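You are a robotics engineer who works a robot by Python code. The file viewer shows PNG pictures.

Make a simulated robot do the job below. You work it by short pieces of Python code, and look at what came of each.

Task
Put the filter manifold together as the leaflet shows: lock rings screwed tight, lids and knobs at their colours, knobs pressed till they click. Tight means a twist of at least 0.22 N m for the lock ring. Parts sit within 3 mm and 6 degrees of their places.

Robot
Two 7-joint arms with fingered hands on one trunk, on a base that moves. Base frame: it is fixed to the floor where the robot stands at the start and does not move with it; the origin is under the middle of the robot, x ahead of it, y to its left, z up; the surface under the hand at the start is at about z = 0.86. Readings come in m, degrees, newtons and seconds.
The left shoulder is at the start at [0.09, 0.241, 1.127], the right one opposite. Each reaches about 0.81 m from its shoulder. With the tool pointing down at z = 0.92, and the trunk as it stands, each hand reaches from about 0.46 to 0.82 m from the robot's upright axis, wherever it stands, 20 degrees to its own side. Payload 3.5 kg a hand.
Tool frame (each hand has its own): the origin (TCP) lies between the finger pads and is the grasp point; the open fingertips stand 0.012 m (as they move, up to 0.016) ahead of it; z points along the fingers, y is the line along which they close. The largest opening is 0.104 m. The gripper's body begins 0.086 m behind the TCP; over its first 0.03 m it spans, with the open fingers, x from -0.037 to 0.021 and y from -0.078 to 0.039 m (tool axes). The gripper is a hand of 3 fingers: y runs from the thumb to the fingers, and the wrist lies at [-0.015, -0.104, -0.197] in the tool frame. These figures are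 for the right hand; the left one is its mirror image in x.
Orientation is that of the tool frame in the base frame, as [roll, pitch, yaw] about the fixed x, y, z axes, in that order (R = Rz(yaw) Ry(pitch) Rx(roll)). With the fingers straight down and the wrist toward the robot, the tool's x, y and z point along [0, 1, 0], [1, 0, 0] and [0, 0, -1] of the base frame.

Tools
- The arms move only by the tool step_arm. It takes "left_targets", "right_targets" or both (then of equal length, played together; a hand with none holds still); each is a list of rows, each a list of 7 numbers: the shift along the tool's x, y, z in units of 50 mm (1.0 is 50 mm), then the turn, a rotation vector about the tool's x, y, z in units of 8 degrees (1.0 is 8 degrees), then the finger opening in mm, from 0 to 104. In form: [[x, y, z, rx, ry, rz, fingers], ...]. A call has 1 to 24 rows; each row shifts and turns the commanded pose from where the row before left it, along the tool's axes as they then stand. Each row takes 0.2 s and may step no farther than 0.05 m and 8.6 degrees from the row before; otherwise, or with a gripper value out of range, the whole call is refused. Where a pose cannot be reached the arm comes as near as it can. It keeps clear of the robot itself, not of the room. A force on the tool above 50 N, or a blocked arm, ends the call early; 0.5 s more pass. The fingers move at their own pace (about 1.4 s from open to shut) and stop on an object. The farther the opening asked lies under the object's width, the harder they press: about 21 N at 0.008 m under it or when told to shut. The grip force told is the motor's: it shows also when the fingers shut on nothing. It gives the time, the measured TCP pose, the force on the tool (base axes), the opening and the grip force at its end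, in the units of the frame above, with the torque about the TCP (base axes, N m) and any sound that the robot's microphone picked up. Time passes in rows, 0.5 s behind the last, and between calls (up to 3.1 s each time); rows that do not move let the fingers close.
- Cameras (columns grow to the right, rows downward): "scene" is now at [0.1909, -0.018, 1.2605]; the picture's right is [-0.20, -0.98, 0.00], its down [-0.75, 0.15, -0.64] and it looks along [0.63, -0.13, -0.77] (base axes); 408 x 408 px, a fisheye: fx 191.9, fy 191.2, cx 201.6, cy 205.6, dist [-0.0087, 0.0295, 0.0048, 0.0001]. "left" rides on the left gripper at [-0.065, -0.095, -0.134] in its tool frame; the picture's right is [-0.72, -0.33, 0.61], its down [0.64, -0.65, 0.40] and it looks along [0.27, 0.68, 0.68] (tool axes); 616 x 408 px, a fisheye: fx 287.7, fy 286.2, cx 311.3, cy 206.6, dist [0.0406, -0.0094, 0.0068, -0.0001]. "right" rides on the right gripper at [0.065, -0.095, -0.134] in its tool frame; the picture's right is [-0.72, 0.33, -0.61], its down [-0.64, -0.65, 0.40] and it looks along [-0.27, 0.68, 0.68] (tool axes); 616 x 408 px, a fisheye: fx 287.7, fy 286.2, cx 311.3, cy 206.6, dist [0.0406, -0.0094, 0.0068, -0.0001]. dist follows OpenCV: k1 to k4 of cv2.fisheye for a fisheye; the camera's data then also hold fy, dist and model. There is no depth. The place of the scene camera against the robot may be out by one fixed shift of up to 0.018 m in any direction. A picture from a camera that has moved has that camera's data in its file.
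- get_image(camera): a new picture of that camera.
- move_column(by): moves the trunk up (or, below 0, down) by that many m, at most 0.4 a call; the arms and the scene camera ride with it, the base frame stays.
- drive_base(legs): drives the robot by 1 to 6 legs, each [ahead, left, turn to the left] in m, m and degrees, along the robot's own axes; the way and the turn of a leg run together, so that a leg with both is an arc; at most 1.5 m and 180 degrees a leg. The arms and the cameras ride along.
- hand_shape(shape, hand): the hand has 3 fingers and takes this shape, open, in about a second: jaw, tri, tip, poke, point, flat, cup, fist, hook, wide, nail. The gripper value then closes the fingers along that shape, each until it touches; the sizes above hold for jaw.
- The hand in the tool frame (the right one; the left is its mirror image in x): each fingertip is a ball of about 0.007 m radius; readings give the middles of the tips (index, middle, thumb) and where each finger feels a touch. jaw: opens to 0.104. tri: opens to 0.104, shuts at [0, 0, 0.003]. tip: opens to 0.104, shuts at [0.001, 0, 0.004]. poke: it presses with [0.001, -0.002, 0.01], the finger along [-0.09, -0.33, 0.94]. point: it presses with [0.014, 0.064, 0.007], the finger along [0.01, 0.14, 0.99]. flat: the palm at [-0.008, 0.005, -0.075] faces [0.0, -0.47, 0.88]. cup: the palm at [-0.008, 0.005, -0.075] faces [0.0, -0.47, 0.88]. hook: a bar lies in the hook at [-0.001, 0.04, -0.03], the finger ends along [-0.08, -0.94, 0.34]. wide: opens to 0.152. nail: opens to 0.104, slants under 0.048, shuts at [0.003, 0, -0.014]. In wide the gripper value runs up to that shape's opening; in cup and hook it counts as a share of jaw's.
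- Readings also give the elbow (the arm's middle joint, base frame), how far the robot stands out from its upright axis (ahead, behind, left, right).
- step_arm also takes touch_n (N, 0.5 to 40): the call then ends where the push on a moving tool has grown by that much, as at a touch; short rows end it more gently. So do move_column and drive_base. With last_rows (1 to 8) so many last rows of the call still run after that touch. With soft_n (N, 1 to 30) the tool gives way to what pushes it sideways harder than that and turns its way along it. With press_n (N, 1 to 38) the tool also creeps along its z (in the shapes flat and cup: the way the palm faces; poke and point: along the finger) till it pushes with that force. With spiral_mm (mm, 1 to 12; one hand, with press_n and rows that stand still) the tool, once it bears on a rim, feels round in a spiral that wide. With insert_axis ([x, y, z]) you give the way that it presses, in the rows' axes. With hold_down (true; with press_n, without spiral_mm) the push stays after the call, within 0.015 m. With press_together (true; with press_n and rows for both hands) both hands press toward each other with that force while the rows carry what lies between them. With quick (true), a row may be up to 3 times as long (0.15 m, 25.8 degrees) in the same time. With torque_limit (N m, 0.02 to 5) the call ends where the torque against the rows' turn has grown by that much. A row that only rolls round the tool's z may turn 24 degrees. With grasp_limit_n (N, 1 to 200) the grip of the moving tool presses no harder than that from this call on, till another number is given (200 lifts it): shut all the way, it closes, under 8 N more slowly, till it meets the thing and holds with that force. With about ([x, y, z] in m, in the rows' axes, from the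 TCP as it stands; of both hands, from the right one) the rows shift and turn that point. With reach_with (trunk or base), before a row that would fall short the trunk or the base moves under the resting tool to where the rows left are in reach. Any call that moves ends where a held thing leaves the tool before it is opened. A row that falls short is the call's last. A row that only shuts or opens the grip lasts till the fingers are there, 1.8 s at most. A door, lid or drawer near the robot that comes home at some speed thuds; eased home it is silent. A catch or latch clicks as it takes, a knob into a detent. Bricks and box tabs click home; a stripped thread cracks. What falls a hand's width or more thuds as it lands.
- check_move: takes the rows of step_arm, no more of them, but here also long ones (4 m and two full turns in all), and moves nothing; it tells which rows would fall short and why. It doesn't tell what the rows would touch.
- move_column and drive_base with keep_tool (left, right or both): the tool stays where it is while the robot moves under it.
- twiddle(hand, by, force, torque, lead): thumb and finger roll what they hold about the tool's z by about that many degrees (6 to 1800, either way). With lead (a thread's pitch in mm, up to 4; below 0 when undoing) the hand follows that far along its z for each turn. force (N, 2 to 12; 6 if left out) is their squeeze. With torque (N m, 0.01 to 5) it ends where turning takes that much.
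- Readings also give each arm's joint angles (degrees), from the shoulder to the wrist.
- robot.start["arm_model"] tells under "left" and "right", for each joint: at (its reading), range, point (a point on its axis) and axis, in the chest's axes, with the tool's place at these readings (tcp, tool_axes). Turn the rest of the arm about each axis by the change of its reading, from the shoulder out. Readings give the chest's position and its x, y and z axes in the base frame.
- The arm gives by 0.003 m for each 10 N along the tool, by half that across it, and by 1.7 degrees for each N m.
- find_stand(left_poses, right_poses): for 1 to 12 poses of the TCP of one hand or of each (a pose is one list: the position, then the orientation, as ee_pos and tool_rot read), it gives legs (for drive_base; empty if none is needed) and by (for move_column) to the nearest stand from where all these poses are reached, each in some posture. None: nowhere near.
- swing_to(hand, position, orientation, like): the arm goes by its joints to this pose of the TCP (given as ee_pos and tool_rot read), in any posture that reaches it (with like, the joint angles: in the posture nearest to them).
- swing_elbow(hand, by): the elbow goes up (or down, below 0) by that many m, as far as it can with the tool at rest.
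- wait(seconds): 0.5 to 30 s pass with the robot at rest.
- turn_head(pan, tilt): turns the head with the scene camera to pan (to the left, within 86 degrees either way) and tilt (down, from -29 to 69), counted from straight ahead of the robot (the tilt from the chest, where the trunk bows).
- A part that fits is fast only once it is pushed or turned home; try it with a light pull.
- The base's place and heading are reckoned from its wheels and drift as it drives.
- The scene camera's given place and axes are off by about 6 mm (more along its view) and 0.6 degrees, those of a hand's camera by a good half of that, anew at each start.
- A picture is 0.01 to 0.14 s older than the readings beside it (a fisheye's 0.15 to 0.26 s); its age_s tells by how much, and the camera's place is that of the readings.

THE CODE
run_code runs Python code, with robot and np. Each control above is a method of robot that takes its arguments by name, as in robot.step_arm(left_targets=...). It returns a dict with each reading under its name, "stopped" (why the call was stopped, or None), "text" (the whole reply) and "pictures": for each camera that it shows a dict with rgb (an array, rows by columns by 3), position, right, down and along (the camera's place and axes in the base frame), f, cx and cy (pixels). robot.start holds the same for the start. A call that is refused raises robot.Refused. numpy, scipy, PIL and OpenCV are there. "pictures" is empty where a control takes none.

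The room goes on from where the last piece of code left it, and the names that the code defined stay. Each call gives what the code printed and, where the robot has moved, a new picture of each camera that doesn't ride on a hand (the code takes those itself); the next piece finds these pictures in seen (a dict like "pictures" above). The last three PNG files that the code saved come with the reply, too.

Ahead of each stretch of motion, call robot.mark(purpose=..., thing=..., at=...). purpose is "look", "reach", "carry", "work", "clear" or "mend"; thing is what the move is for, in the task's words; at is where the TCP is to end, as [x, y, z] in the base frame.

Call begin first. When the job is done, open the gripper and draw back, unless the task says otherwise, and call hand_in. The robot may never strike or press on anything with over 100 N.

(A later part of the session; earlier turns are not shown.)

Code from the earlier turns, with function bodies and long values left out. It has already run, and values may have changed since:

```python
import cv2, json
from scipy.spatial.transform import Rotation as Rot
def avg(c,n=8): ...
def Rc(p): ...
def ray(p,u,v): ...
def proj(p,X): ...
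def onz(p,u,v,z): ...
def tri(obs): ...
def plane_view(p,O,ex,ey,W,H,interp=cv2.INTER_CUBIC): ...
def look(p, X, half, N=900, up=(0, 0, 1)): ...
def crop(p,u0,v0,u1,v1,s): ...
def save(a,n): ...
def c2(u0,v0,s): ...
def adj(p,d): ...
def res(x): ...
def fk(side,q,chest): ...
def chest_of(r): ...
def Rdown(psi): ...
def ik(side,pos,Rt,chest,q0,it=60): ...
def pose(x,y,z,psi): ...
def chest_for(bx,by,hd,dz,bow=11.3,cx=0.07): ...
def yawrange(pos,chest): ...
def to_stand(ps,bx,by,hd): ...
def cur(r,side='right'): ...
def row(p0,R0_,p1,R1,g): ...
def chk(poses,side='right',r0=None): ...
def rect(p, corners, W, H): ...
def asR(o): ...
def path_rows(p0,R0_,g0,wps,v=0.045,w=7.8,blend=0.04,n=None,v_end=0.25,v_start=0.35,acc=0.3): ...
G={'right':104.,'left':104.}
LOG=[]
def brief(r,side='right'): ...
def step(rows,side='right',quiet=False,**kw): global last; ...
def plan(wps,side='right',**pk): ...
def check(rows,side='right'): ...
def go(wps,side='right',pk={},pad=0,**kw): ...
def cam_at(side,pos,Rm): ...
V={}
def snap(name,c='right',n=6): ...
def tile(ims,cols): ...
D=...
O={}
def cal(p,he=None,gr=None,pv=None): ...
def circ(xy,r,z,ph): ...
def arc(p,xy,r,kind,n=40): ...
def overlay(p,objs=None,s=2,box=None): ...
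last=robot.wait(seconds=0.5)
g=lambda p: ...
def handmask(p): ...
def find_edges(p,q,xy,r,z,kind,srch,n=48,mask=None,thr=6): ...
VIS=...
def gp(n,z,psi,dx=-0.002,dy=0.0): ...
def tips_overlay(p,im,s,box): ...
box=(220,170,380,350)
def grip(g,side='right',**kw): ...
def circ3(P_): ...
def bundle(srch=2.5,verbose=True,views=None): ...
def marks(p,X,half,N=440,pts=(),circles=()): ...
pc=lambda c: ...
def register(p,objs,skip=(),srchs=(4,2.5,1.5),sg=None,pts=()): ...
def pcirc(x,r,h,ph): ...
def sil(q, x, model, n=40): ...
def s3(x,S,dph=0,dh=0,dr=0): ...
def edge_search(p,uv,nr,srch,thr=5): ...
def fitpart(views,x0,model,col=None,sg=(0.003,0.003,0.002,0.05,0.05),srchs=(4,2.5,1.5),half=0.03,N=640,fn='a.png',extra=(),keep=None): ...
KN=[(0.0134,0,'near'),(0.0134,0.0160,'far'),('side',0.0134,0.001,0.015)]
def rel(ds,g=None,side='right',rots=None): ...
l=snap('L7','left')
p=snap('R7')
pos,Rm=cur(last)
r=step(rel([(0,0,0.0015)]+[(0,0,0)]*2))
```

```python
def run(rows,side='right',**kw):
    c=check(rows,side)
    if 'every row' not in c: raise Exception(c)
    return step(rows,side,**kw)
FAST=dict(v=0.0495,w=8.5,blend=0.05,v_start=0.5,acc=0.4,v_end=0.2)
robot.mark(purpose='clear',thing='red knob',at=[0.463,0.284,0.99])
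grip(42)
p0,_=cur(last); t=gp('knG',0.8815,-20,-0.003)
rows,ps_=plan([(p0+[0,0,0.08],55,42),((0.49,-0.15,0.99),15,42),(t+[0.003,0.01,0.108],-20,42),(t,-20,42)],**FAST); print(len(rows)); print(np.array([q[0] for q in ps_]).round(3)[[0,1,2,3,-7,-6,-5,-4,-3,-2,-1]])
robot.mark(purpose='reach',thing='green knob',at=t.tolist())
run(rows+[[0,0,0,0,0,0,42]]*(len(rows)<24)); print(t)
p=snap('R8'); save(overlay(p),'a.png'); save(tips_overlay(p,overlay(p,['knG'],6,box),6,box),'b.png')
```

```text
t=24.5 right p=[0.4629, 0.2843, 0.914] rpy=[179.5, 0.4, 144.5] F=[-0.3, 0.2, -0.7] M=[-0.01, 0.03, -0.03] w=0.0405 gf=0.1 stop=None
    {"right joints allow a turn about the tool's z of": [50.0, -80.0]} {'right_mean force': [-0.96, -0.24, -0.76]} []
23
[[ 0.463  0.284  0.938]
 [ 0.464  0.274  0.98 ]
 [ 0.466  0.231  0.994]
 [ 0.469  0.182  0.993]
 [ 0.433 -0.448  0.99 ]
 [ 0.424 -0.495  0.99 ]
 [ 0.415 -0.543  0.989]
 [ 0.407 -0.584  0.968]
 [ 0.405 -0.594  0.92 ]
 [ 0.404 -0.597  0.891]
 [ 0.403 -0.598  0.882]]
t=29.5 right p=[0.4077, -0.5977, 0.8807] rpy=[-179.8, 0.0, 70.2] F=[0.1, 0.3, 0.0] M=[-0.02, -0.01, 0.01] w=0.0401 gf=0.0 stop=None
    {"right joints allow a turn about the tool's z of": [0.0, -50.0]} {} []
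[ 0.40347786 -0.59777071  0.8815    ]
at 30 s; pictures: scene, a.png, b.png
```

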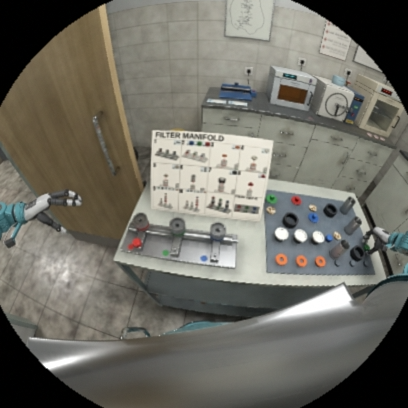

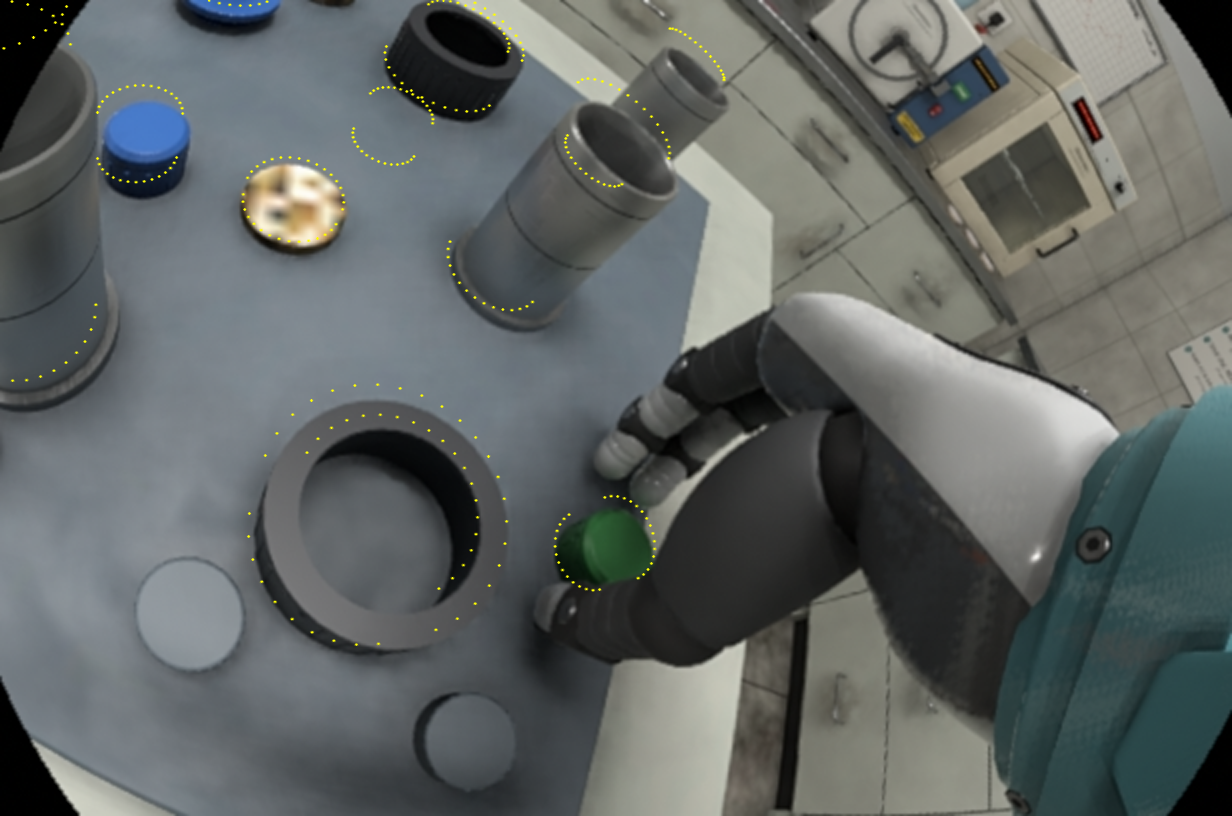

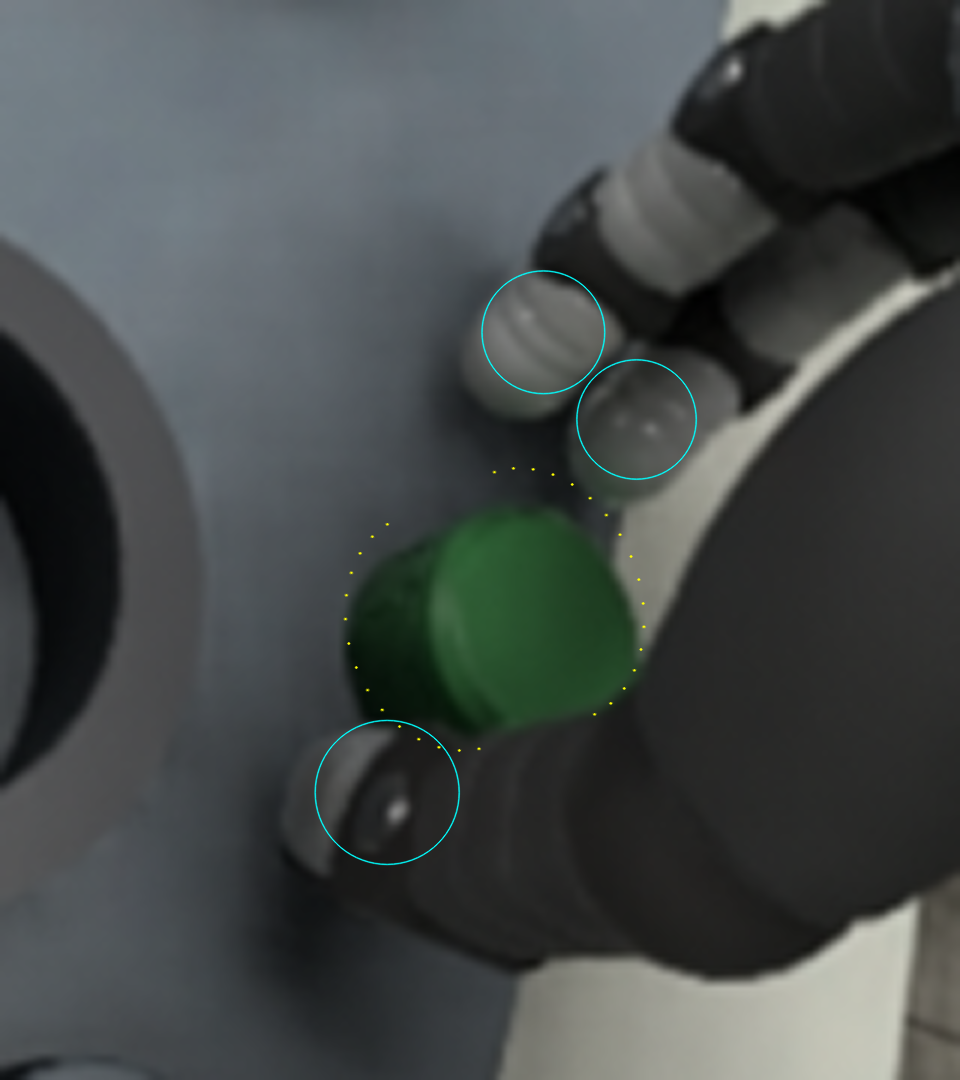

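```python
def relcam(p):
    pos,Rm=p['tcp']; b=V['R3']; return (Rm.T@(p['position']-pos)*1000).round(1),np.degrees(Rot.from_matrix(Rm.T@Rc(p)@(b['tcp'][1].T@Rc(b)).T).as_rotvec()).round(2),p['position'],p['rd']['chest position'],p['rd']['chest axes'][2]
print(relcam(V['R7'])); print(relcam(V['R8']))
old=V['R8']; last=robot.wait(seconds=0.5); brief(last); p=snap('R8'); print(relcam(p))
print('shift',cv2.phaseCorrelate(g(old),g(p)))
for n in ['R3','R4','R6','R7','R8']:
    rd=V[n]['rd']; P_,Rm,_,_=fk('right',rd['right_joint angles'],chest_of(rd)); print(n,((P_-V[n]['tcp'][0])*1000).round(1),((P_+Rm@[0.065,-0.095,-0.134]-V[n]['position'])*1000).round(1),np.degrees(Rot.from_matrix(Rm@V[n]['tcp'][1].T).as_rotvec()).round(2),rd['right_joint angles'])
save(overlay(p),'a.png')
```

```text
(array([  64.7,  -93.4, -135.9]), array([ 0.23, -0.08, -0.22]), array([0.3547, 0.2458, 1.0444]), [0.0845, 0.0749, 1.2996], [0.0637, 0.0106, 0.9979])
(array([  65. ,  -96.5, -132.9]), array([ 0.08, -0.2 , -0.18]), array([ 0.3394, -0.504 ,  1.0139]), [0.0859, 0.0772, 1.2984], [0.0646, 0.0111, 0.9978])
t=30.0 right p=[0.4075, -0.5978, 0.8811] rpy=[-179.8, 0.1, 70.2] F=[0.5, 0.4, 0.0] M=[-0.02, 0.03, -0.02] w=0.0401 gf=0.1 stop=None
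    {} {'right_mean force': [0.35, -0.1, 0.1]} []
(array([  65.1,  -96.5, -132.9]), array([ 0.08, -0.19, -0.15]), array([ 0.3393, -0.5038,  1.0142]), [0.0858, 0.0773, 1.2984], [0.0645, 0.0112, 0.9979])
shift ((-0.42271001303112143, -0.6619618042539059), 0.5774827593994141)
R3 [-0.2  0.  -0.3] [-0.9 -1.8 -0.3] [-0.16 -0.14 -0.18] [31.3, 99.8, -58.4, 103.9, 46.8, -48.4, 89.1]
R4 [ 0.1 -0.4 -0.4] [-1.4 -0.6 -0.4] [ 0.02 -0.18 -0.16] [26.7, 84.6, -61.8, 88.5, 34.7, -42.1, 94.7]
R6 [ 0.7 -1.4 -0.1] [-1.4 -2.7 -1.2] [ 0.03 -0.05  0.15] [55.6, -0.1, -77.0, 84.2, 29.2, -65.5, 35.9]
R7 [-0.6 -0.4  2.2] [-1.8 -1.4  0.3] [-0.01  0.03 -0.02] [53.2, -0.8, -77.5, 81.2, 26.8, -62.6, 35.5]
R8 [-1.1  1.2 -0.4] [0.  0.9 0.4] [-0.14 -0.09  0.05] [56.0, 98.4, -115.1, 74.1, 45.8, 9.1, 67.2]
at 30 s; pictures: scene, a.png
```

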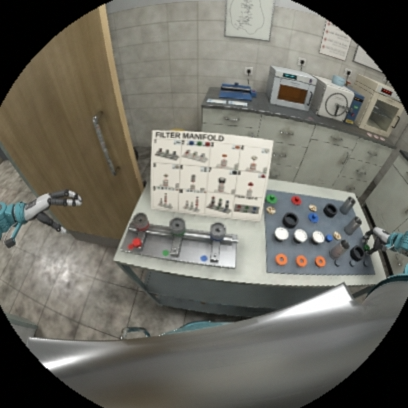

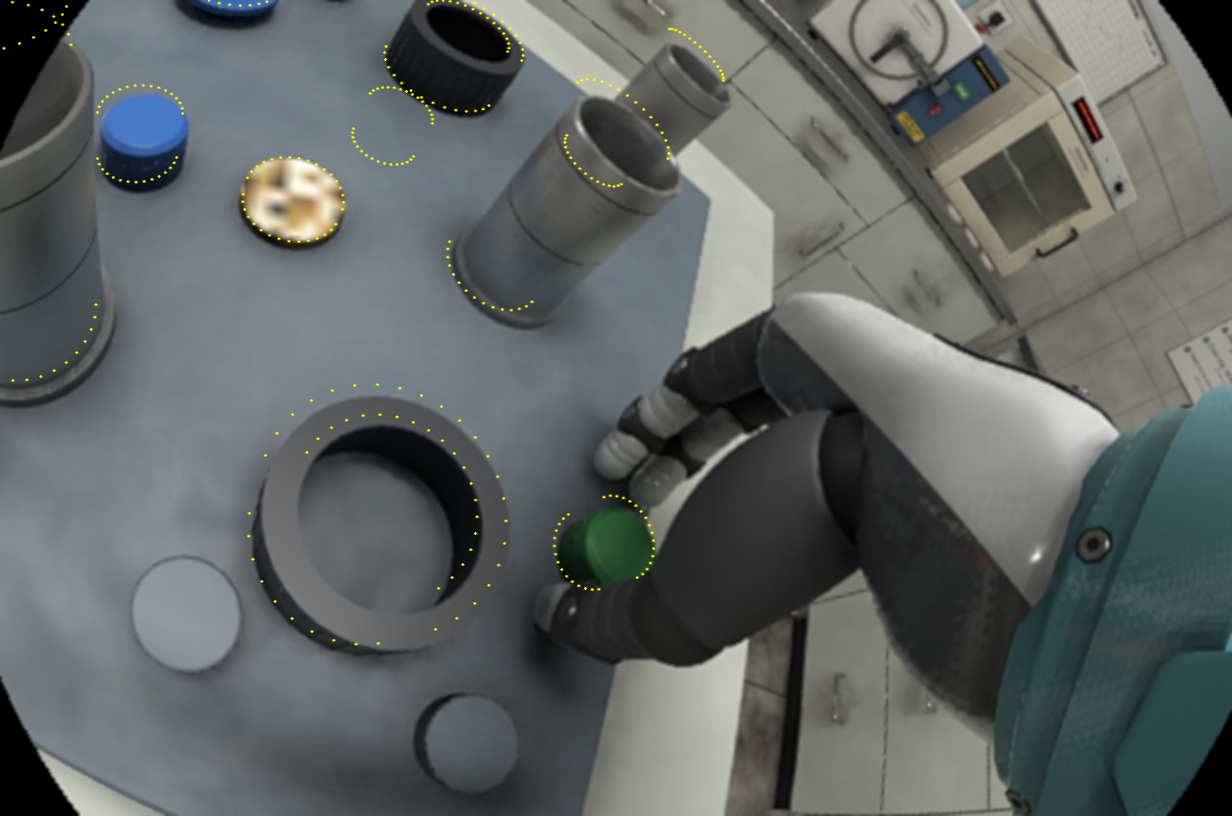

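```python
def ortho(M): u,_,vt=np.linalg.svd(M); return u@vt
MT={'right':np.array([0.065,-0.095,-0.134]),'left':np.array([-0.065,-0.095,-0.134])}
V['R0']['tcp']=cur(robot.start,'right'); V['L0']['tcp']=cur(robot.start,'left')
MR={s:Rot.from_matrix(np.array([V[n]['tcp'][1].T@ortho(Rc(V[n])) for n in ns])).mean().as_matrix() for s,ns in [('right',['R0','R3','R4','R6','R8']),('left',['L0','L3'])]}
print(MR['right'].T.round(3))
def fuse(p):
    if 'raw' in p or p['cam'] not in MT: return
    p['raw']=(p['position'].copy(),ortho(Rc(p))); pos,Rm=p['tcp']
    p['position']=(p['raw'][0]+pos+Rm@MT[p['cam']])/2
    p['right'],p['down'],p['along']=Rot.from_matrix(np.array([p['raw'][1],Rm@MR[p['cam']]])).mean().as_matrix().T
for p in V.values(): fuse(p)
def snap(name,c='right',n=6):
    p=avg(c,n); p['cam']=c; p['tcp']=cur(last,c) if c!='scene' else None; p['rd']={k:v for k,v in last.items() if k!='pictures'}; V[name]=p; fuse(p); return p
def tool_of(p):
    # true tool pose from the registered camera
    q=cal(p,he=np.zeros(6)); Rm=Rc(q)@MR[p['cam']].T; return q['position']-Rm@MT[p['cam']],Rm
def tips_overlay(p,im,s,box):
    q=cal(p); pos,Rm=tool_of(p)
    for t in p['rd']['right_fingertips']:
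        X=pos+Rm@t; u,v=proj(q,X); rad=0.007/np.linalg.norm(X-q['position'])*q['f']*s
        cv2.circle(im,(int(((u-box[0]+.5)*s-.5)*16),int(((v-box[1]+.5)*s-.5)*16)),int(rad*16),(0,255,255),1,cv2.LINE_AA,4)
    return im
VIS['R8']=['knG','knB','br3','ring2','ring3']
register(V['R8'],VIS['R8'],srchs=(7,4,2),sg=[0.003]*3+[0.004]*3)
for s in (3,2): bundle(s,False)
bundle(1.5)
p=V['R8']; pos,Rm=tool_of(p); print('tool',pos,'knob in tool',Rm.T@(np.r_[O['knG']['xy'],D['mat']]-pos)*1000)
save(overlay(p),'a.png'); save(tips_overlay(p,overlay(p,['knG'],6,box),6,box),'b.png')
```

```text
[[-0.719  0.325 -0.614]
 [-0.64  -0.653  0.405]
 [-0.269  0.684  0.678]]
reg right 166 0.27 [ 1.1  1.9 -0.2  0.6 -3.1  1.2]
HE {'left': [0.0, 0.4, 2.8, 1.4, 1.8, 0.9], 'right': [0.1, -1.5, -2.1, -2.0, 2.6, -3.4]} sdR [1.2 1.2 1.2 1.8 1.9 1.8] pre [-0.2 -0.4  0.   0.  -0.   1.8]
  R0 0.18 [-0.3, -0.3, 0.6, -0.5, -0.9, -0.0]
  L0 0.17 [0.3, 0.3, -0.2, 1.2, -0.8, 0.4]
  R3 0.18 [0.2, 0.0, 0.1, 0.3, 1.6, -0.7]
  L3 0.19 [-0.1, -0.1, -0.0, 0.2, 0.9, -1.6]
  R4 0.17 [0.0, -0.1, 0.4, 0.5, 0.4, -0.5]
  R6 0.1 [-0.2, -0.0, -0.5, -0.2, 0.6, 0.1]
  R8 0.18 [0.4, 0.6, -0.2, -0.4, -1.1, 1.1]
{'band_b': 0.9215, 'band_r': 0.0243, 'band_t': 0.9308, 'br_r': 0.0166, 'br_z': 0.8726, 'cup_f': 0.9453, 'cup_h': 0.0062, 'cup_r': 0.0214, 'cup_z': 0.9539, 'dot_r': 0.0108, 'kn_r': 0.0139, 'kn_z': 0.8818, 'lid_b': 0.8758, 'lid_r': 0.0229, 'lid_z': 0.877, 'mat': 0.8661, 'or_b': 0.8787, 'or_r': 0.0199, 'or_ri': 0.0076, 'or_z': 0.8803, 'plate': 0.8743, 'ring_r': 0.0296, 'ring_ri': 0.0219, 'ring_z': 0.8936, 'tube_fr': 0.0193, 'tube_r': 0.0177, 'tube_z': 0.945, 'wh_b': 0.8968, 'wh_r': 0.0245, 'wh_z': 0.8991}
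{'br1': ([0.6234, -0.2034], 1.2), 'br2': ([0.6271, -0.4068], 1.2), 'br3': ([0.4787, -0.4708], 1.1), 'cupB': ([0.4892, 0.0251], 1.1), 'cupG': ([0.5102, 0.1487], 1.2), 'cupR': ([0.5306, 0.2722], 1.3), 'dotB': ([0.4278, 0.069], 1.0), 'dotG': ([0.449, 0.1925], 1.1), 'dotR': ([0.47, 0.3154], 1.2), 'knB': ([0.4692, -0.4166], 1.1), 'knG': ([0.4016, -0.6031], 1.3), 'knR': ([0.5308, -0.4864], 1.2), 'lidB': ([0.5714, -0.3829], 1.1), 'lidG': ([0.6762, -0.2187], 1.2), 'lidR': ([0.6649, -0.3337], 1.3), 'or1': ([0.4057, -0.1862], 0.9), 'or2': ([0.3914, -0.2599], 1.0), 'or3': ([0.3795, -0.3369], 1.0), 'ring1': ([0.5605, -0.2661], 1.1), 'ring2': ([0.6011, -0.4879], 1.2), 'ring3': ([0.3848, -0.53], 1.2), 'tube1': ([0.6083, -0.5797], 1.6), 'tube3': ([0.4028, -0.4214], 1.3), 'wh1': ([0.495, -0.2033], 1.0), 'wh2': ([0.4818, -0.2772], 1.0), 'wh3': ([0.4684, -0.3512], 1.0)}
tool [ 0.40750514 -0.59702501  0.88052178] knob in tool [-7.61706045 -3.47646356 14.47402376]
at 30 s; pictures: a.png, b.png
```

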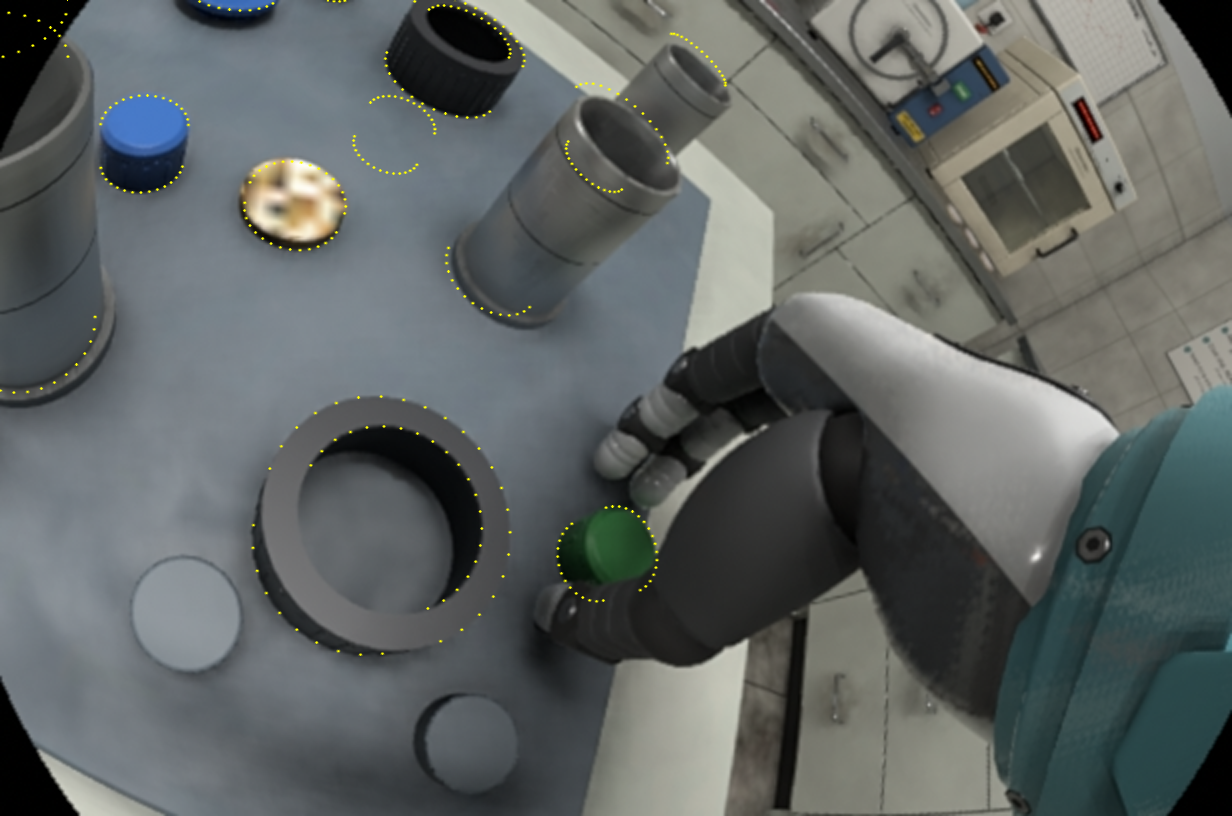

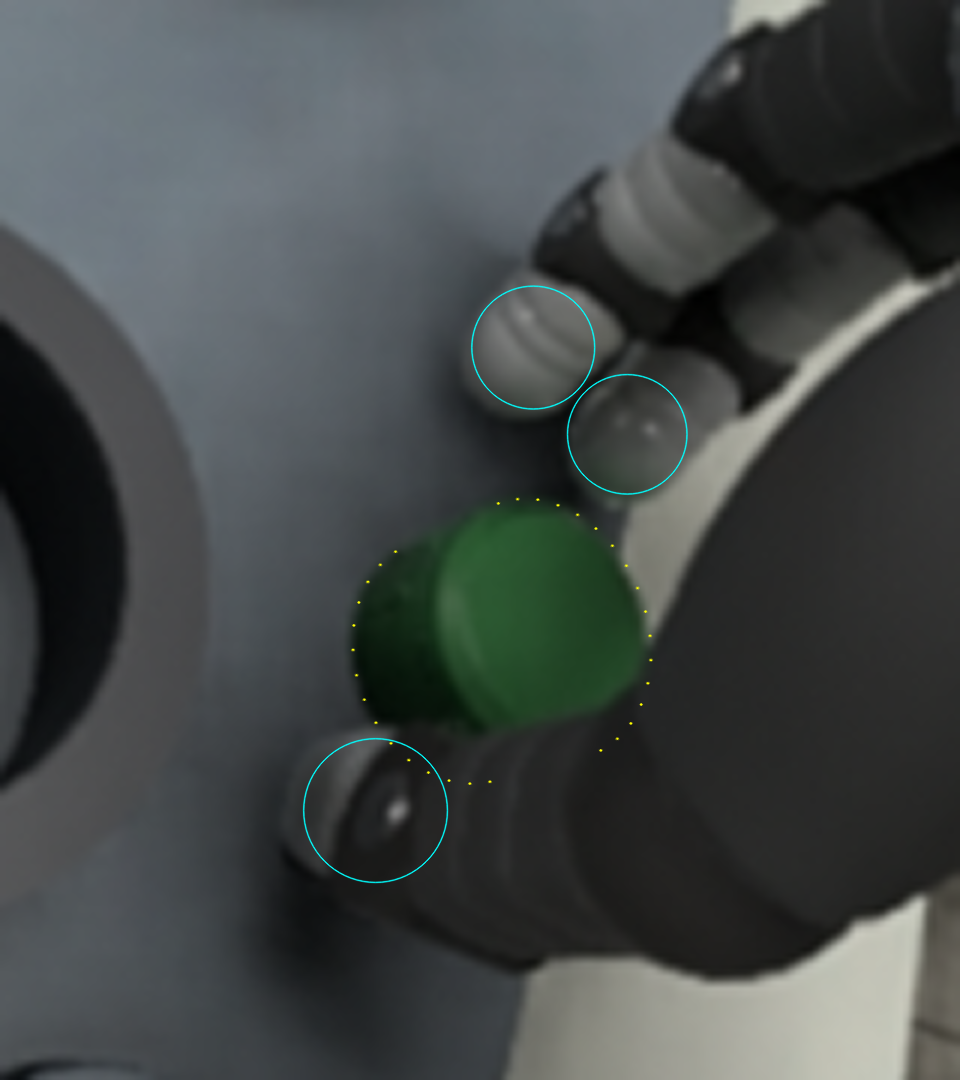

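```python
KF={}
def meas(r):
    p1,R1=cur(r); p2,R2_,_,_=fk('right',r['right_joint angles'],chest_of(r))
    return (p1+p2)/2,Rot.from_matrix(np.array([R1,ortho(R2_)])).mean().as_matrix()
RM=np.diag([0.001**2]*3+[np.radians(0.2)**2]*3)
def kf_init(r,s=1): KF['p'],KF['R']=meas(r); KF['P']=RM*s; KF['at']=KF['p'].copy()
def kf_rows(rows):
    p0=KF['p'].copy()
    for w in rows:
        KF['p']=KF['p']+KF['R']@(np.array(w[:3])*0.05); KF['R']=KF['R']@Rot.from_rotvec(np.radians(np.array(w[3:6])*8)).as_matrix()
    d=KF['p']-p0; A=np.eye(6); A[:3,3:]=-np.array([[0,-d[2],d[1]],[d[2],0,-d[0]],[-d[1],d[0],0]])
    KF['P']=A@KF['P']@A.T+np.diag([0.0002**2]*3+[1e-8]*3)
def kf_upd(r):
    p,Rm=meas(r); z=np.r_[p-KF['p'],Rot.from_matrix(Rm@KF['R'].T).as_rotvec()]
    Rr=RM*(1 if np.linalg.norm(KF['p']-KF['at'])>0.01 else 4); KF['at']=KF['p'].copy()
    K=KF['P']@np.linalg.inv(KF['P']+Rr); dx=K@z
    KF['p']=KF['p']+dx[:3]; KF['R']=Rot.from_rotvec(dx[3:]).as_matrix()@KF['R']; KF['P']=(np.eye(6)-K)@KF['P']; return z
def step(rows,side='right',quiet=False,**kw):
    global last
    r=robot.step_arm(**{side+'_targets':rows},**kw); last=r; G[side]=rows[-1][6]; LOG.append(r['text'])
    if not quiet: brief(r,side)
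    if side=='right':
        Fz=np.array(r.get('right_mean force',r['right_wrist_force']))
        if r['stopped'] or 'press_n' in kw or 'soft_n' in kw or 'about' in kw:
            kf_init(r,3); KF['p']=KF['p']-Fz*[0.00015,0.00015,0.0003]*(np.linalg.norm(Fz)>2)
        else:
            kf_rows(rows)
            if np.linalg.norm(Fz)<2:
                z=kf_upd(r)
                if not quiet: print('    off cmd',(z[:3]*1000).round(1),np.degrees(z[3:]).round(2))
    return r
def plan(wps,side='right',**pk):
    p,Rm=(KF['p'],KF['R']) if side=='right' else cur(last,side); return path_rows(p,Rm,G[side],wps,**pk)
def brief(r,side='right'):
    p,Rm=cur(r,side); e=np.array(r[side+'_tool_rot'])
    print(f"t={r['clock']} {side} p={p.tolist()} rpy={e.tolist()} F={r.get(side+'_mean force',r[side+'_wrist_force'])} M={r[side+'_moment']} w={r[side+'_grip_width']} gf={r[side+'_gripper_force']} stop={r['stopped']}")
    known={'stopped','text','pictures','clock','trunk travel left (down, up)','robot x, y, heading','stands out','chest position','chest axes','head pan, tilt'}
    extra={k:v for k,v in r.items() if k not in known and not k.startswith('left') and not k.startswith('right_') and not k.startswith('stopped')}
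    print('   ',extra,'touch',r.get(side+'_touch'),'q',r[side+'_joint angles'])
kf_init(last)
robot.mark(purpose='reach',thing='green knob',at=[0.403,-0.600,0.880])
step([[-0.0045/0.05,-0.0035/0.05,0.001/0.05,0,0,0,36],[0,0,0,0,0,0,12]])
print(last['right_fingertips'],circ3(last['right_fingertips']))
p=snap('R9'); save(crop(p,*box,6),'b.png')
```

```text
t=31.3 right p=[0.4025, -0.6001, 0.88] rpy=[-179.8, 0.1, 70.2] F=[0.1, -0.2, -0.4] M=[0.0, 0.0, 0.0] w=0.0211 gf=21.6 stop=None
    {"right joints allow a turn about the tool's z of": [0.0, -50.0]} touch [[0.0033, 0.0121, 0.0024], [-0.0099, 0.0141, 0.0027], [0.0003, -0.0109, 0.0017]] q [56.6, 98.5, -116.5, 73.6, 46.9, 10.0, 66.2]
    off cmd [-0.2  0.4 -0. ] [-0.02  0.02 -0.02]
[[0.006, 0.0163, 0.0032], [-0.0107, 0.0179, 0.0033], [0.0006, -0.0168, 0.0025]] (array([-0.00389974,  0.00092458]), np.float64(0.018286836970572613))
at 31 s; pictures: scene, b.png
```

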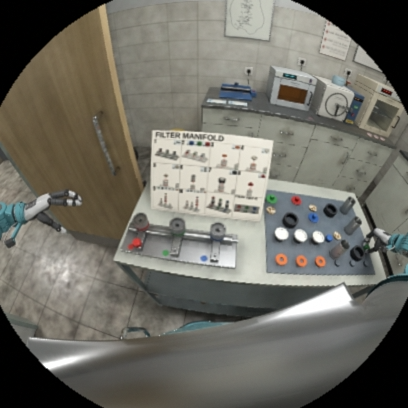

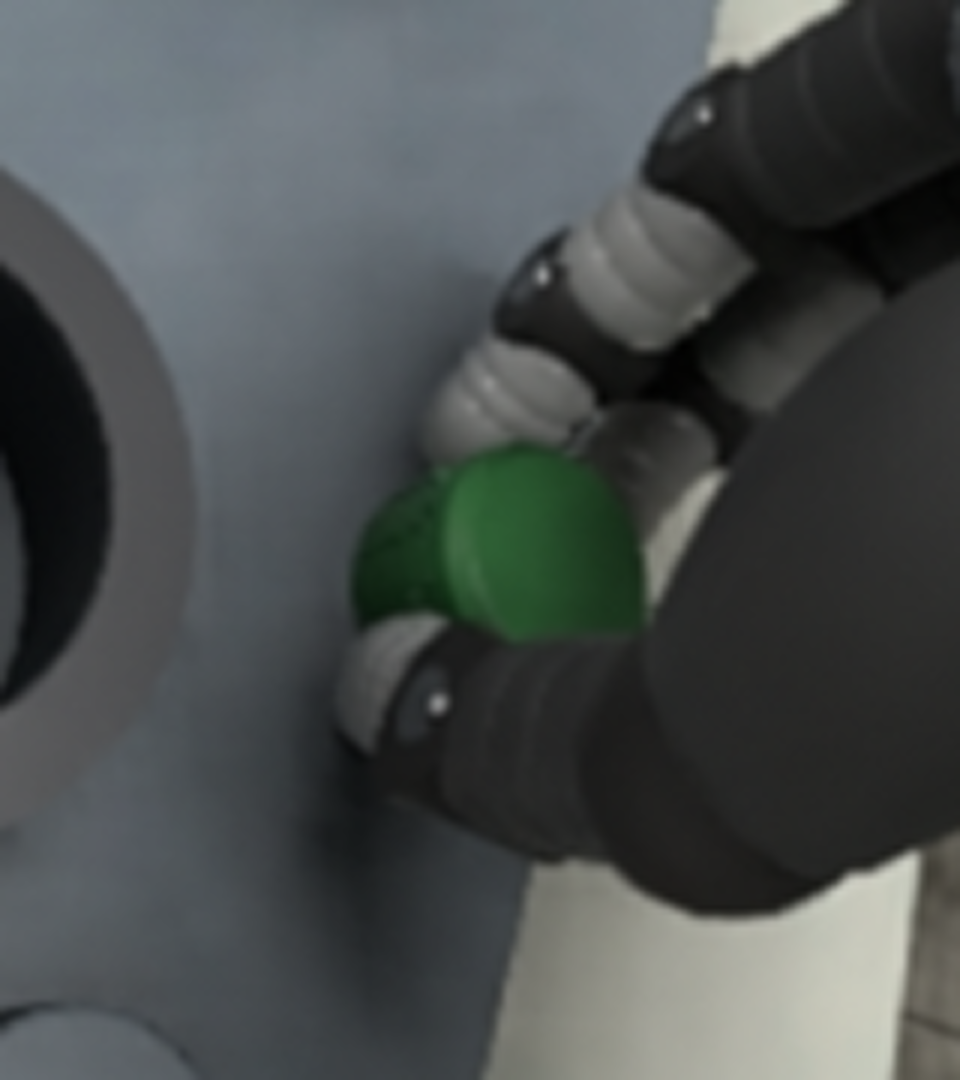

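```python
def setpins():
    ax=O['cupR']['xy']-O['cupB']['xy']; ax/=np.linalg.norm(ax); nn=np.array([-ax[1],ax[0]])
    for c in 'RGB': O['pin'+c]['xy']=O['cup'+c]['xy']+0.0653*nn
setpins()
def Z(n,g=None): return [[0,0,0,0,0,0,G['right'] if g is None else g]]*n
p0=KF['p']; t=gp('pinG',0.935,55,-0.004,0.001)
rows,ps_=plan([(p0+[0,0,0.11],-20,12),((0.49,-0.2,0.99),15,12),(t+[0,-0.01,0.055],55,12),(t,55,12)],**FAST); print(len(rows))
robot.mark(purpose='carry',thing='green knob',at=t.tolist())
run(rows+Z(min(2,24-len(rows)))); print(t)
p=snap('R10'); l=snap('L10','left'); l['pv']=V['L6']['pv'].copy()
register(l,['dotR','dotG','dotB','cupR','cupB','or1','or2','or3'],skip=['cup_h','or_ri','cup_r'])
register(p,['dotG','dotB','dotR'])
pos,Rm=tool_of(p)
x=fitpart([p,l],np.r_[pos+Rm@[-0.004,0.001,0.0125],0,0],KN,'G',extra=pc('G'))
print('pin',O['pinG']['xy'],'need',(O['pinG']['xy']-x[:2])*1000,'in tool',Rm.T@(x[:3]-pos)*1000)
save(overlay(p,['cupR','cupG','cupB','dotR','dotG','dotB','pinR','pinG','pinB']),'b.png')
```

```text
21
t=36.0 right p=[0.4416, 0.1612, 0.9361] rpy=[179.7, 0.0, 145.1] F=[0.21, 0.08, 0.02] M=[0.02, 0.03, 0.0] w=0.0209 gf=20.5 stop=None
    {"right joints allow a turn about the tool's z of": [70.0, -190.0]} touch [[0.0035, 0.011, 0.0034], [-0.0106, 0.0136, 0.003], [-0.0012, -0.0109, 0.0018]] q [42.6, 20.5, -66.9, 112.1, 27.0, -73.0, 30.0]
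    off cmd [-0.   1.2  1.2] [ 0.27 -0.14  0.1 ]
[0.4419023 0.1609186 0.935    ]
reg left 272 0.17 [-0.6 -0.6  0.   0.6  0.8 -1.4]
reg right 76 0.18 [ 0.   1.1 -0.5  0.   0.7 -1.2]
fit [0.4461 0.1601 0.9235] tilt [-0.8  0.8] sd [0.3 0.3 0.3] [1.6 1.8] [27, 25]
pin [0.44575249 0.15944345] need [-0.31710378 -0.61874229] in tool [-4.81771689  0.43073803 11.93030606]
at 36 s; pictures: scene, a.png, b.png
```

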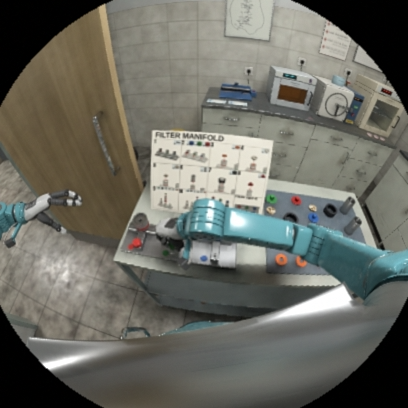

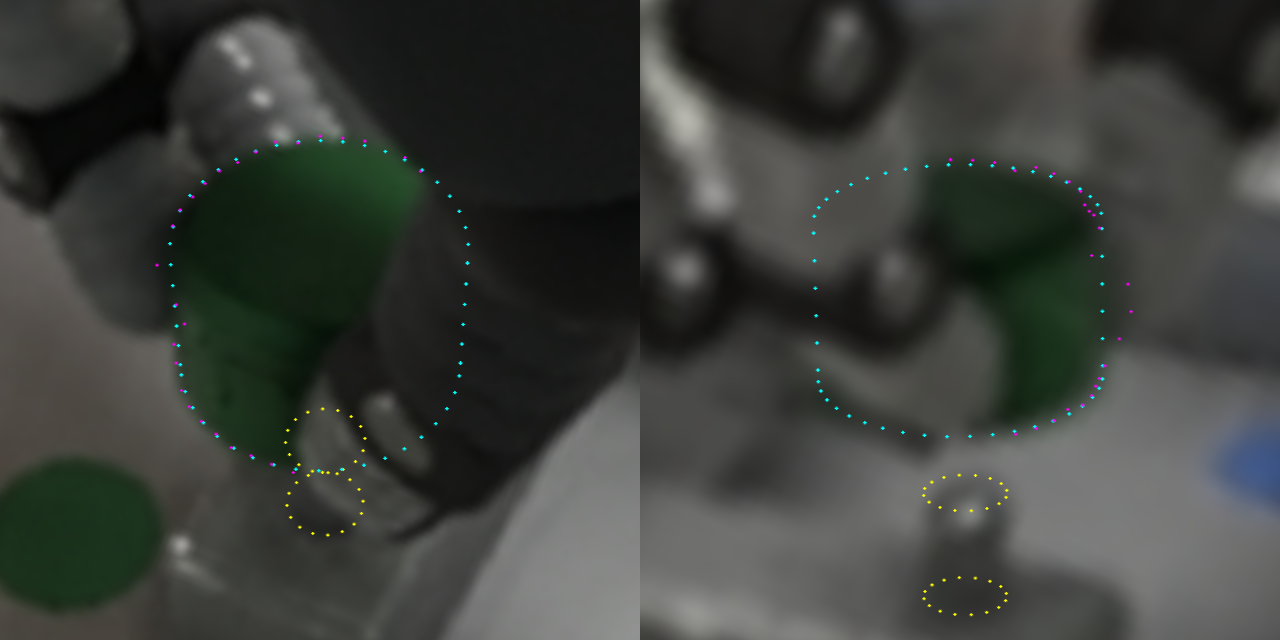

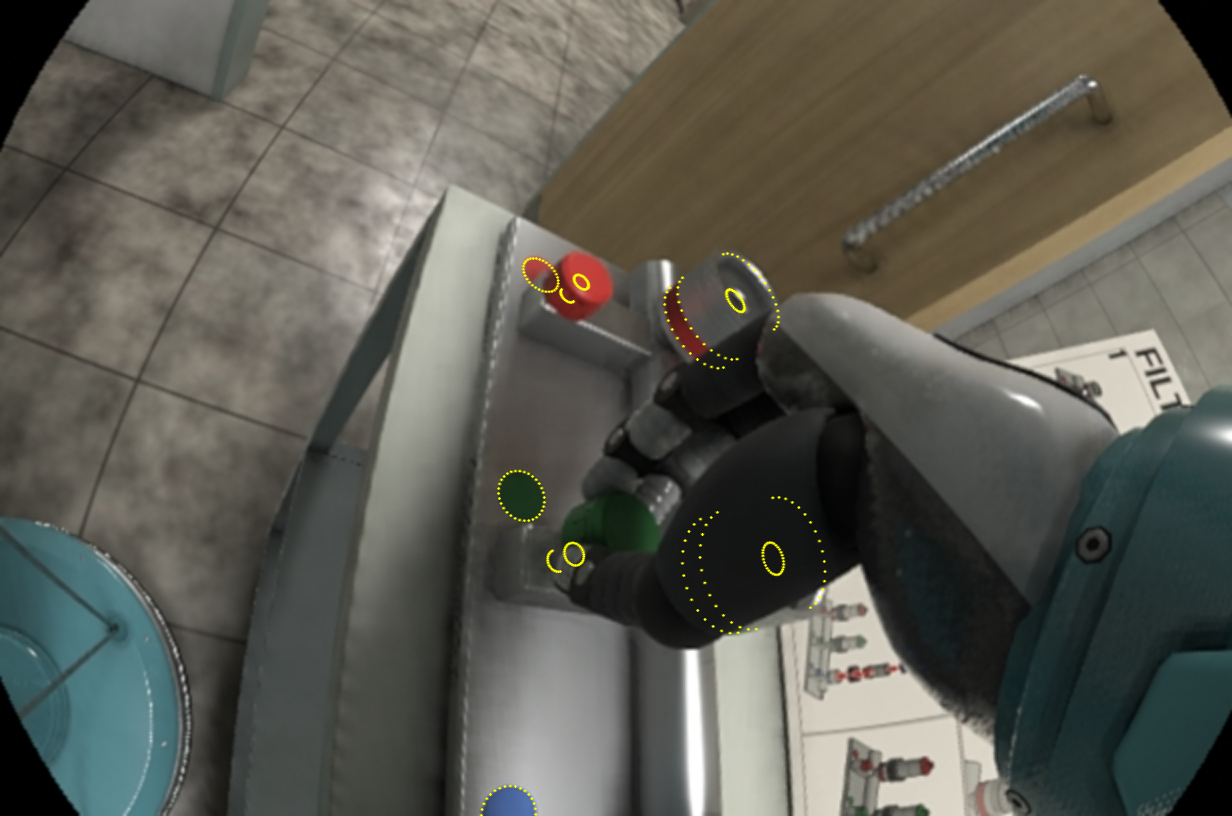

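```python
robot.mark(purpose='work',thing='green knob',at=[0.4413,0.1606,0.912])
step(rel([(-0.0003,-0.0006,-0.007),(0,0,-0.005)]),quiet=True)
r=step(Z(6),press_n=20,spiral_mm=3)
l=snap('L11','left'); l['pv']=V['L10']['pv']; p=snap('R11'); p['pv']=V['R10']['pv'].copy(); register(p,['dotG','dotB'])
pos,Rm=tool_of(p)
x=fitpart([p,l],np.r_[pos+Rm@[-0.0048,0.0004,0.012],0,0],KN,'G',extra=pc('G'))
```

```text
t=40.6 right p=[0.4424, 0.161, 0.9104] rpy=[179.1, 0.6, 144.7] F=[-0.99, -0.95, 6.13] M=[-0.02, -0.02, -0.05] w=0.021 gf=21.0 stop=stopped in row 6 (right hand): it sank and bears again, or is held from two sides; the commanded pose is now the measured one
    {"right joints allow a turn about the tool's z of": [80.0, -190.0], 'the right tool went since the first touch': [-0.0009, 0.0005, -0.0093], 'heard': 'snap'} touch [[0.003, 0.0101, 0.002], [-0.01, 0.0133, 0.0027], [-0.0005, -0.0123, 0.0029]] q [39.9, 20.5, -68.0, 109.7, 23.3, -69.3, 29.7]
reg right 47 0.18 [-1.   0.4  0.4  0.9  1.  -0.2]
fit [0.4447 0.1595 0.9002] tilt [ 0.2 -0.4] sd [0.3 0.2 0.3] [1.6 1.9] [25, 24]
at 41 s; pictures: scene, a.png
```

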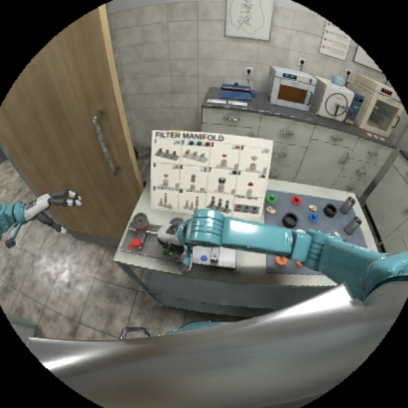

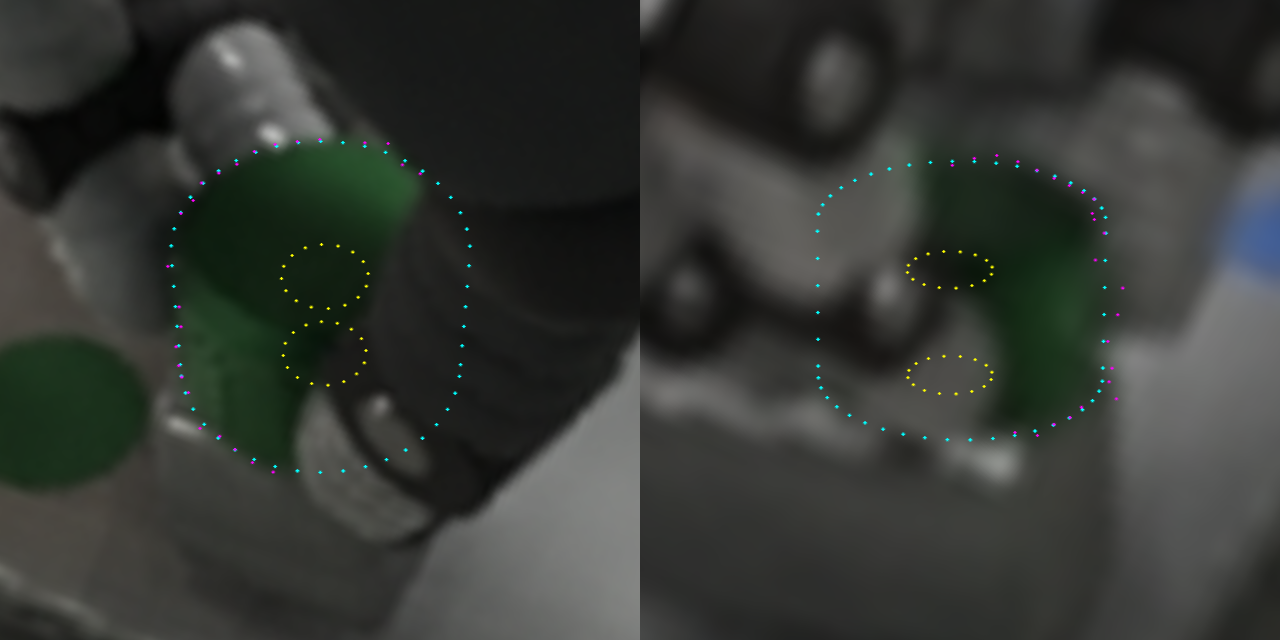

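```python
step(rel([(0,0,0.0025),(0,0,0.002)]+[(0,0,0)]*2))
assert last['right_mean force'][2]<-1
robot.mark(purpose='clear',thing='green knob',at=[0.442,0.161,0.99])
grip(42)
p0=KF['p']; t=gp('knB',0.910,-45,-0.0035)
rows,ps_=plan([(p0+[0,0,0.08],55,42),((0.49,-0.15,0.99),5,42),(t+[0.003,0.005,0.08],-45,42),(t,-45,42)],**FAST); print(len(rows))
robot.mark(purpose='reach',thing='blue knob',at=(t-[0,0,0.03]).tolist())
run(rows+Z(2)); print(t)
p=snap('R12'); register(p,['knB','lidB','ring2','br2','br3','wh3','lidR'],srchs=(5,3,1.5))
pos,Rm=tool_of(p); print('tool',pos,'knob in tool',Rm.T@(np.r_[O['knB']['xy'],D['mat']]-pos)*1000)
save(overlay(p),'a.png')
```

```text
t=41.5 right p=[0.4408, 0.1606, 0.9122] rpy=[179.2, 0.6, 144.7] F=[-2.49, -0.26, -3.34] M=[0.01, 0.0, 0.0] w=0.0204 gf=20.8 stop=None
    {"right joints allow a turn about the tool's z of": [80.0, -190.0]} touch [[0.0026, 0.0112, 0.0015], [-0.0098, 0.0132, 0.0033], [-0.0013, -0.0124, 0.0022]] q [39.9, 20.5, -67.9, 109.8, 23.4, -69.6, 29.7]
t=43.3 right p=[0.4409, 0.1607, 0.9123] rpy=[179.1, 0.6, 144.6] F=[-0.66, 0.02, -0.38] M=[-0.04, 0.0, 0.05] w=0.0422 gf=0.1 stop=None
    {"right joints allow a turn about the tool's z of": [80.0, -190.0]} touch None q [39.8, 20.5, -67.9, 109.9, 23.3, -69.5, 29.7]
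    off cmd [-1.1 -0.3 -1.4] [-0.01  0.04 -0.05]
18
t=47.4 right p=[0.4735, -0.4141, 0.9103] rpy=[180.0, 0.1, 45.0] F=[-0.28, 0.2, -0.22] M=[0.0, -0.01, 0.01] w=0.042 gf=0.0 stop=None
    {"right joints allow a turn about the tool's z of": [110.0, -360.0]} touch None q [7.4, 95.3, -49.1, 114.5, 25.1, -53.5, 115.3]
    off cmd [1.5 0.5 0.7] [-0.11  0.07  0.05]
[ 0.47162533 -0.41416788  0.91      ]
reg right 224 0.21 [-0.6 -0.   1.2  0.5  0.8  1.4]
tool [ 0.4732795  -0.41411697  0.9116095 ] knob in tool [-4.6352527  -1.10595463 45.54080771]
at 47 s; pictures: scene, a.png
```

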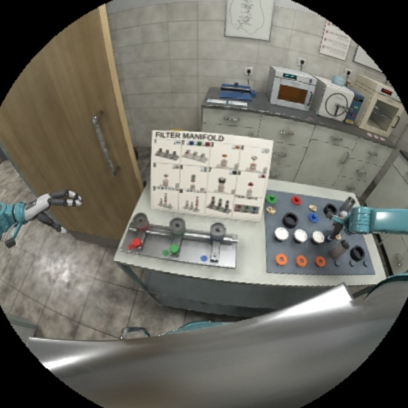

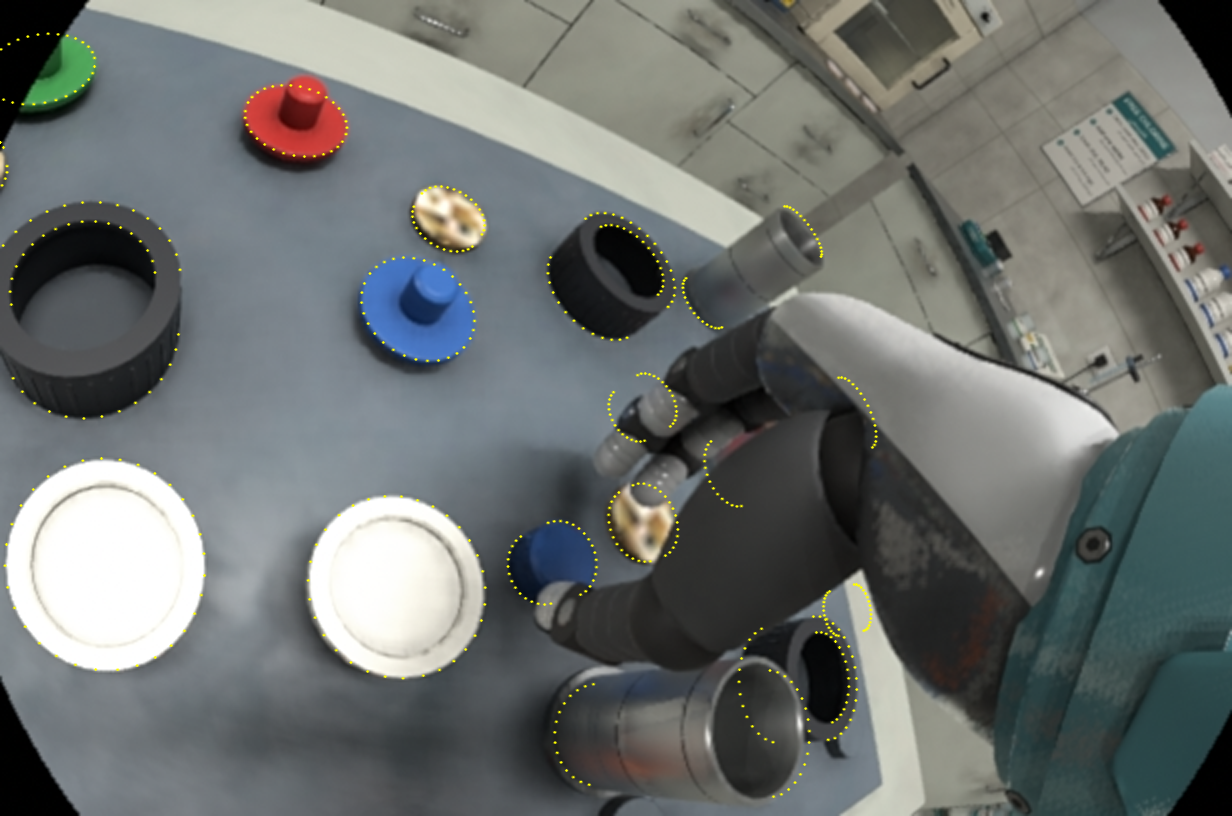

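```python
def trows(d,fr,g):
    return [[*(np.array(d)*f/50),0,0,0,g] for f in fr]
VIS['R12']=['knB','lidB','ring2','br2','wh3','wh2','ring1','lidR']
step(trows((-1.0,-1.2,32),[0.5,0.35,0.15],42)+Z(1,12))
c,rad=circ3(last['right_fingertips']); print(c,rad); assert 0.016<rad<0.021
p0=KF['p']; t=gp('pinB',0.935,55,-0.0045,0.0007)
rows,ps_=plan([(p0+[0,0,0.105],-45,12),((0.48,-0.2,0.985),5,12),(t+[0,-0.01,0.05],55,12),(t,55,12)],**FAST); print(len(rows))
robot.mark(purpose='carry',thing='blue knob',at=t.tolist())
run(rows+Z(2)); print(t)
p=snap('R13'); l=snap('L13','left'); l['pv']=V['L10']['pv'].copy()
register(l,['dotR','dotG','dotB','cupR','cupG','or1','or2','or3'],skip=['cup_h','or_ri','cup_r'])
register(p,['dotB','cupG','cupR'],skip=['cup_h','cup_r'])
pos,Rm=tool_of(p)
x=fitpart([p,l],np.r_[pos+Rm@[-0.0045,0.0007,0.0125],0,0],KN,'B',extra=pc('B'))
print('pin',O['pinB']['xy'],'need',(O['pinB']['xy']-x[:2])*1000,'in tool',Rm.T@(x[:3]-pos)*1000)
save(overlay(p,['cupR','cupG','cupB','dotR','dotG','dotB','pinR','pinG','pinB']),'b.png')
```

```text
t=49.7 right p=[0.471, -0.4147, 0.8797] rpy=[-180.0, 0.2, 45.1] F=[0.9, -0.7, -0.4] M=[0.0, -0.01, 0.0] w=0.0203 gf=14.4 stop=None
    {"right joints allow a turn about the tool's z of": [120.0, -50.0]} touch [[0.0034, 0.0113, 0.0033], [-0.0115, 0.0128, 0.0025], [0.0007, -0.0118, 0.0021]] q [6.4, 90.0, -50.0, 110.4, 20.9, -53.3, 115.8]
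    off cmd [-0.4 -0.2  1. ] [-0.09  0.06  0.02]
[-0.0059493   0.00088478] 0.018764805242439786
17
t=53.6 right p=[0.4226, 0.0374, 0.9352] rpy=[179.8, -0.2, 144.9] F=[-0.02, 0.23, -0.48] M=[-0.01, 0.0, 0.02] w=0.0192 gf=13.6 stop=None
    {"right joints allow a turn about the tool's z of": [80.0, -220.0]} touch [[0.0033, 0.0102, 0.0029], [-0.0109, 0.0126, 0.0037], [0.0, -0.012, 0.0014]] q [28.2, 42.4, -54.6, 129.8, 31.7, -68.6, 22.8]
    off cmd [ 1.7  0.  -0. ] [ 0.3   0.06 -0.1 ]
[0.42066194 0.0379362  0.935     ]
reg left 269 0.18 [-0.7 -1.   0.1  0.9  1.1 -1.3]
reg right 85 0.13 [-0.9  0.2  0.1  0.1  1.4  0.1]
fit [0.4263 0.0355 0.9214] tilt [ 1.3 -1.1] sd [0.3 0.3 0.3] [1.7 2.1] [22, 16]
pin [0.42474962 0.03592851] need [-1.56071687  0.47570312] in tool [-5.62307954  0.51187783 13.44331083]
at 54 s; pictures: scene, a.png, b.png
```

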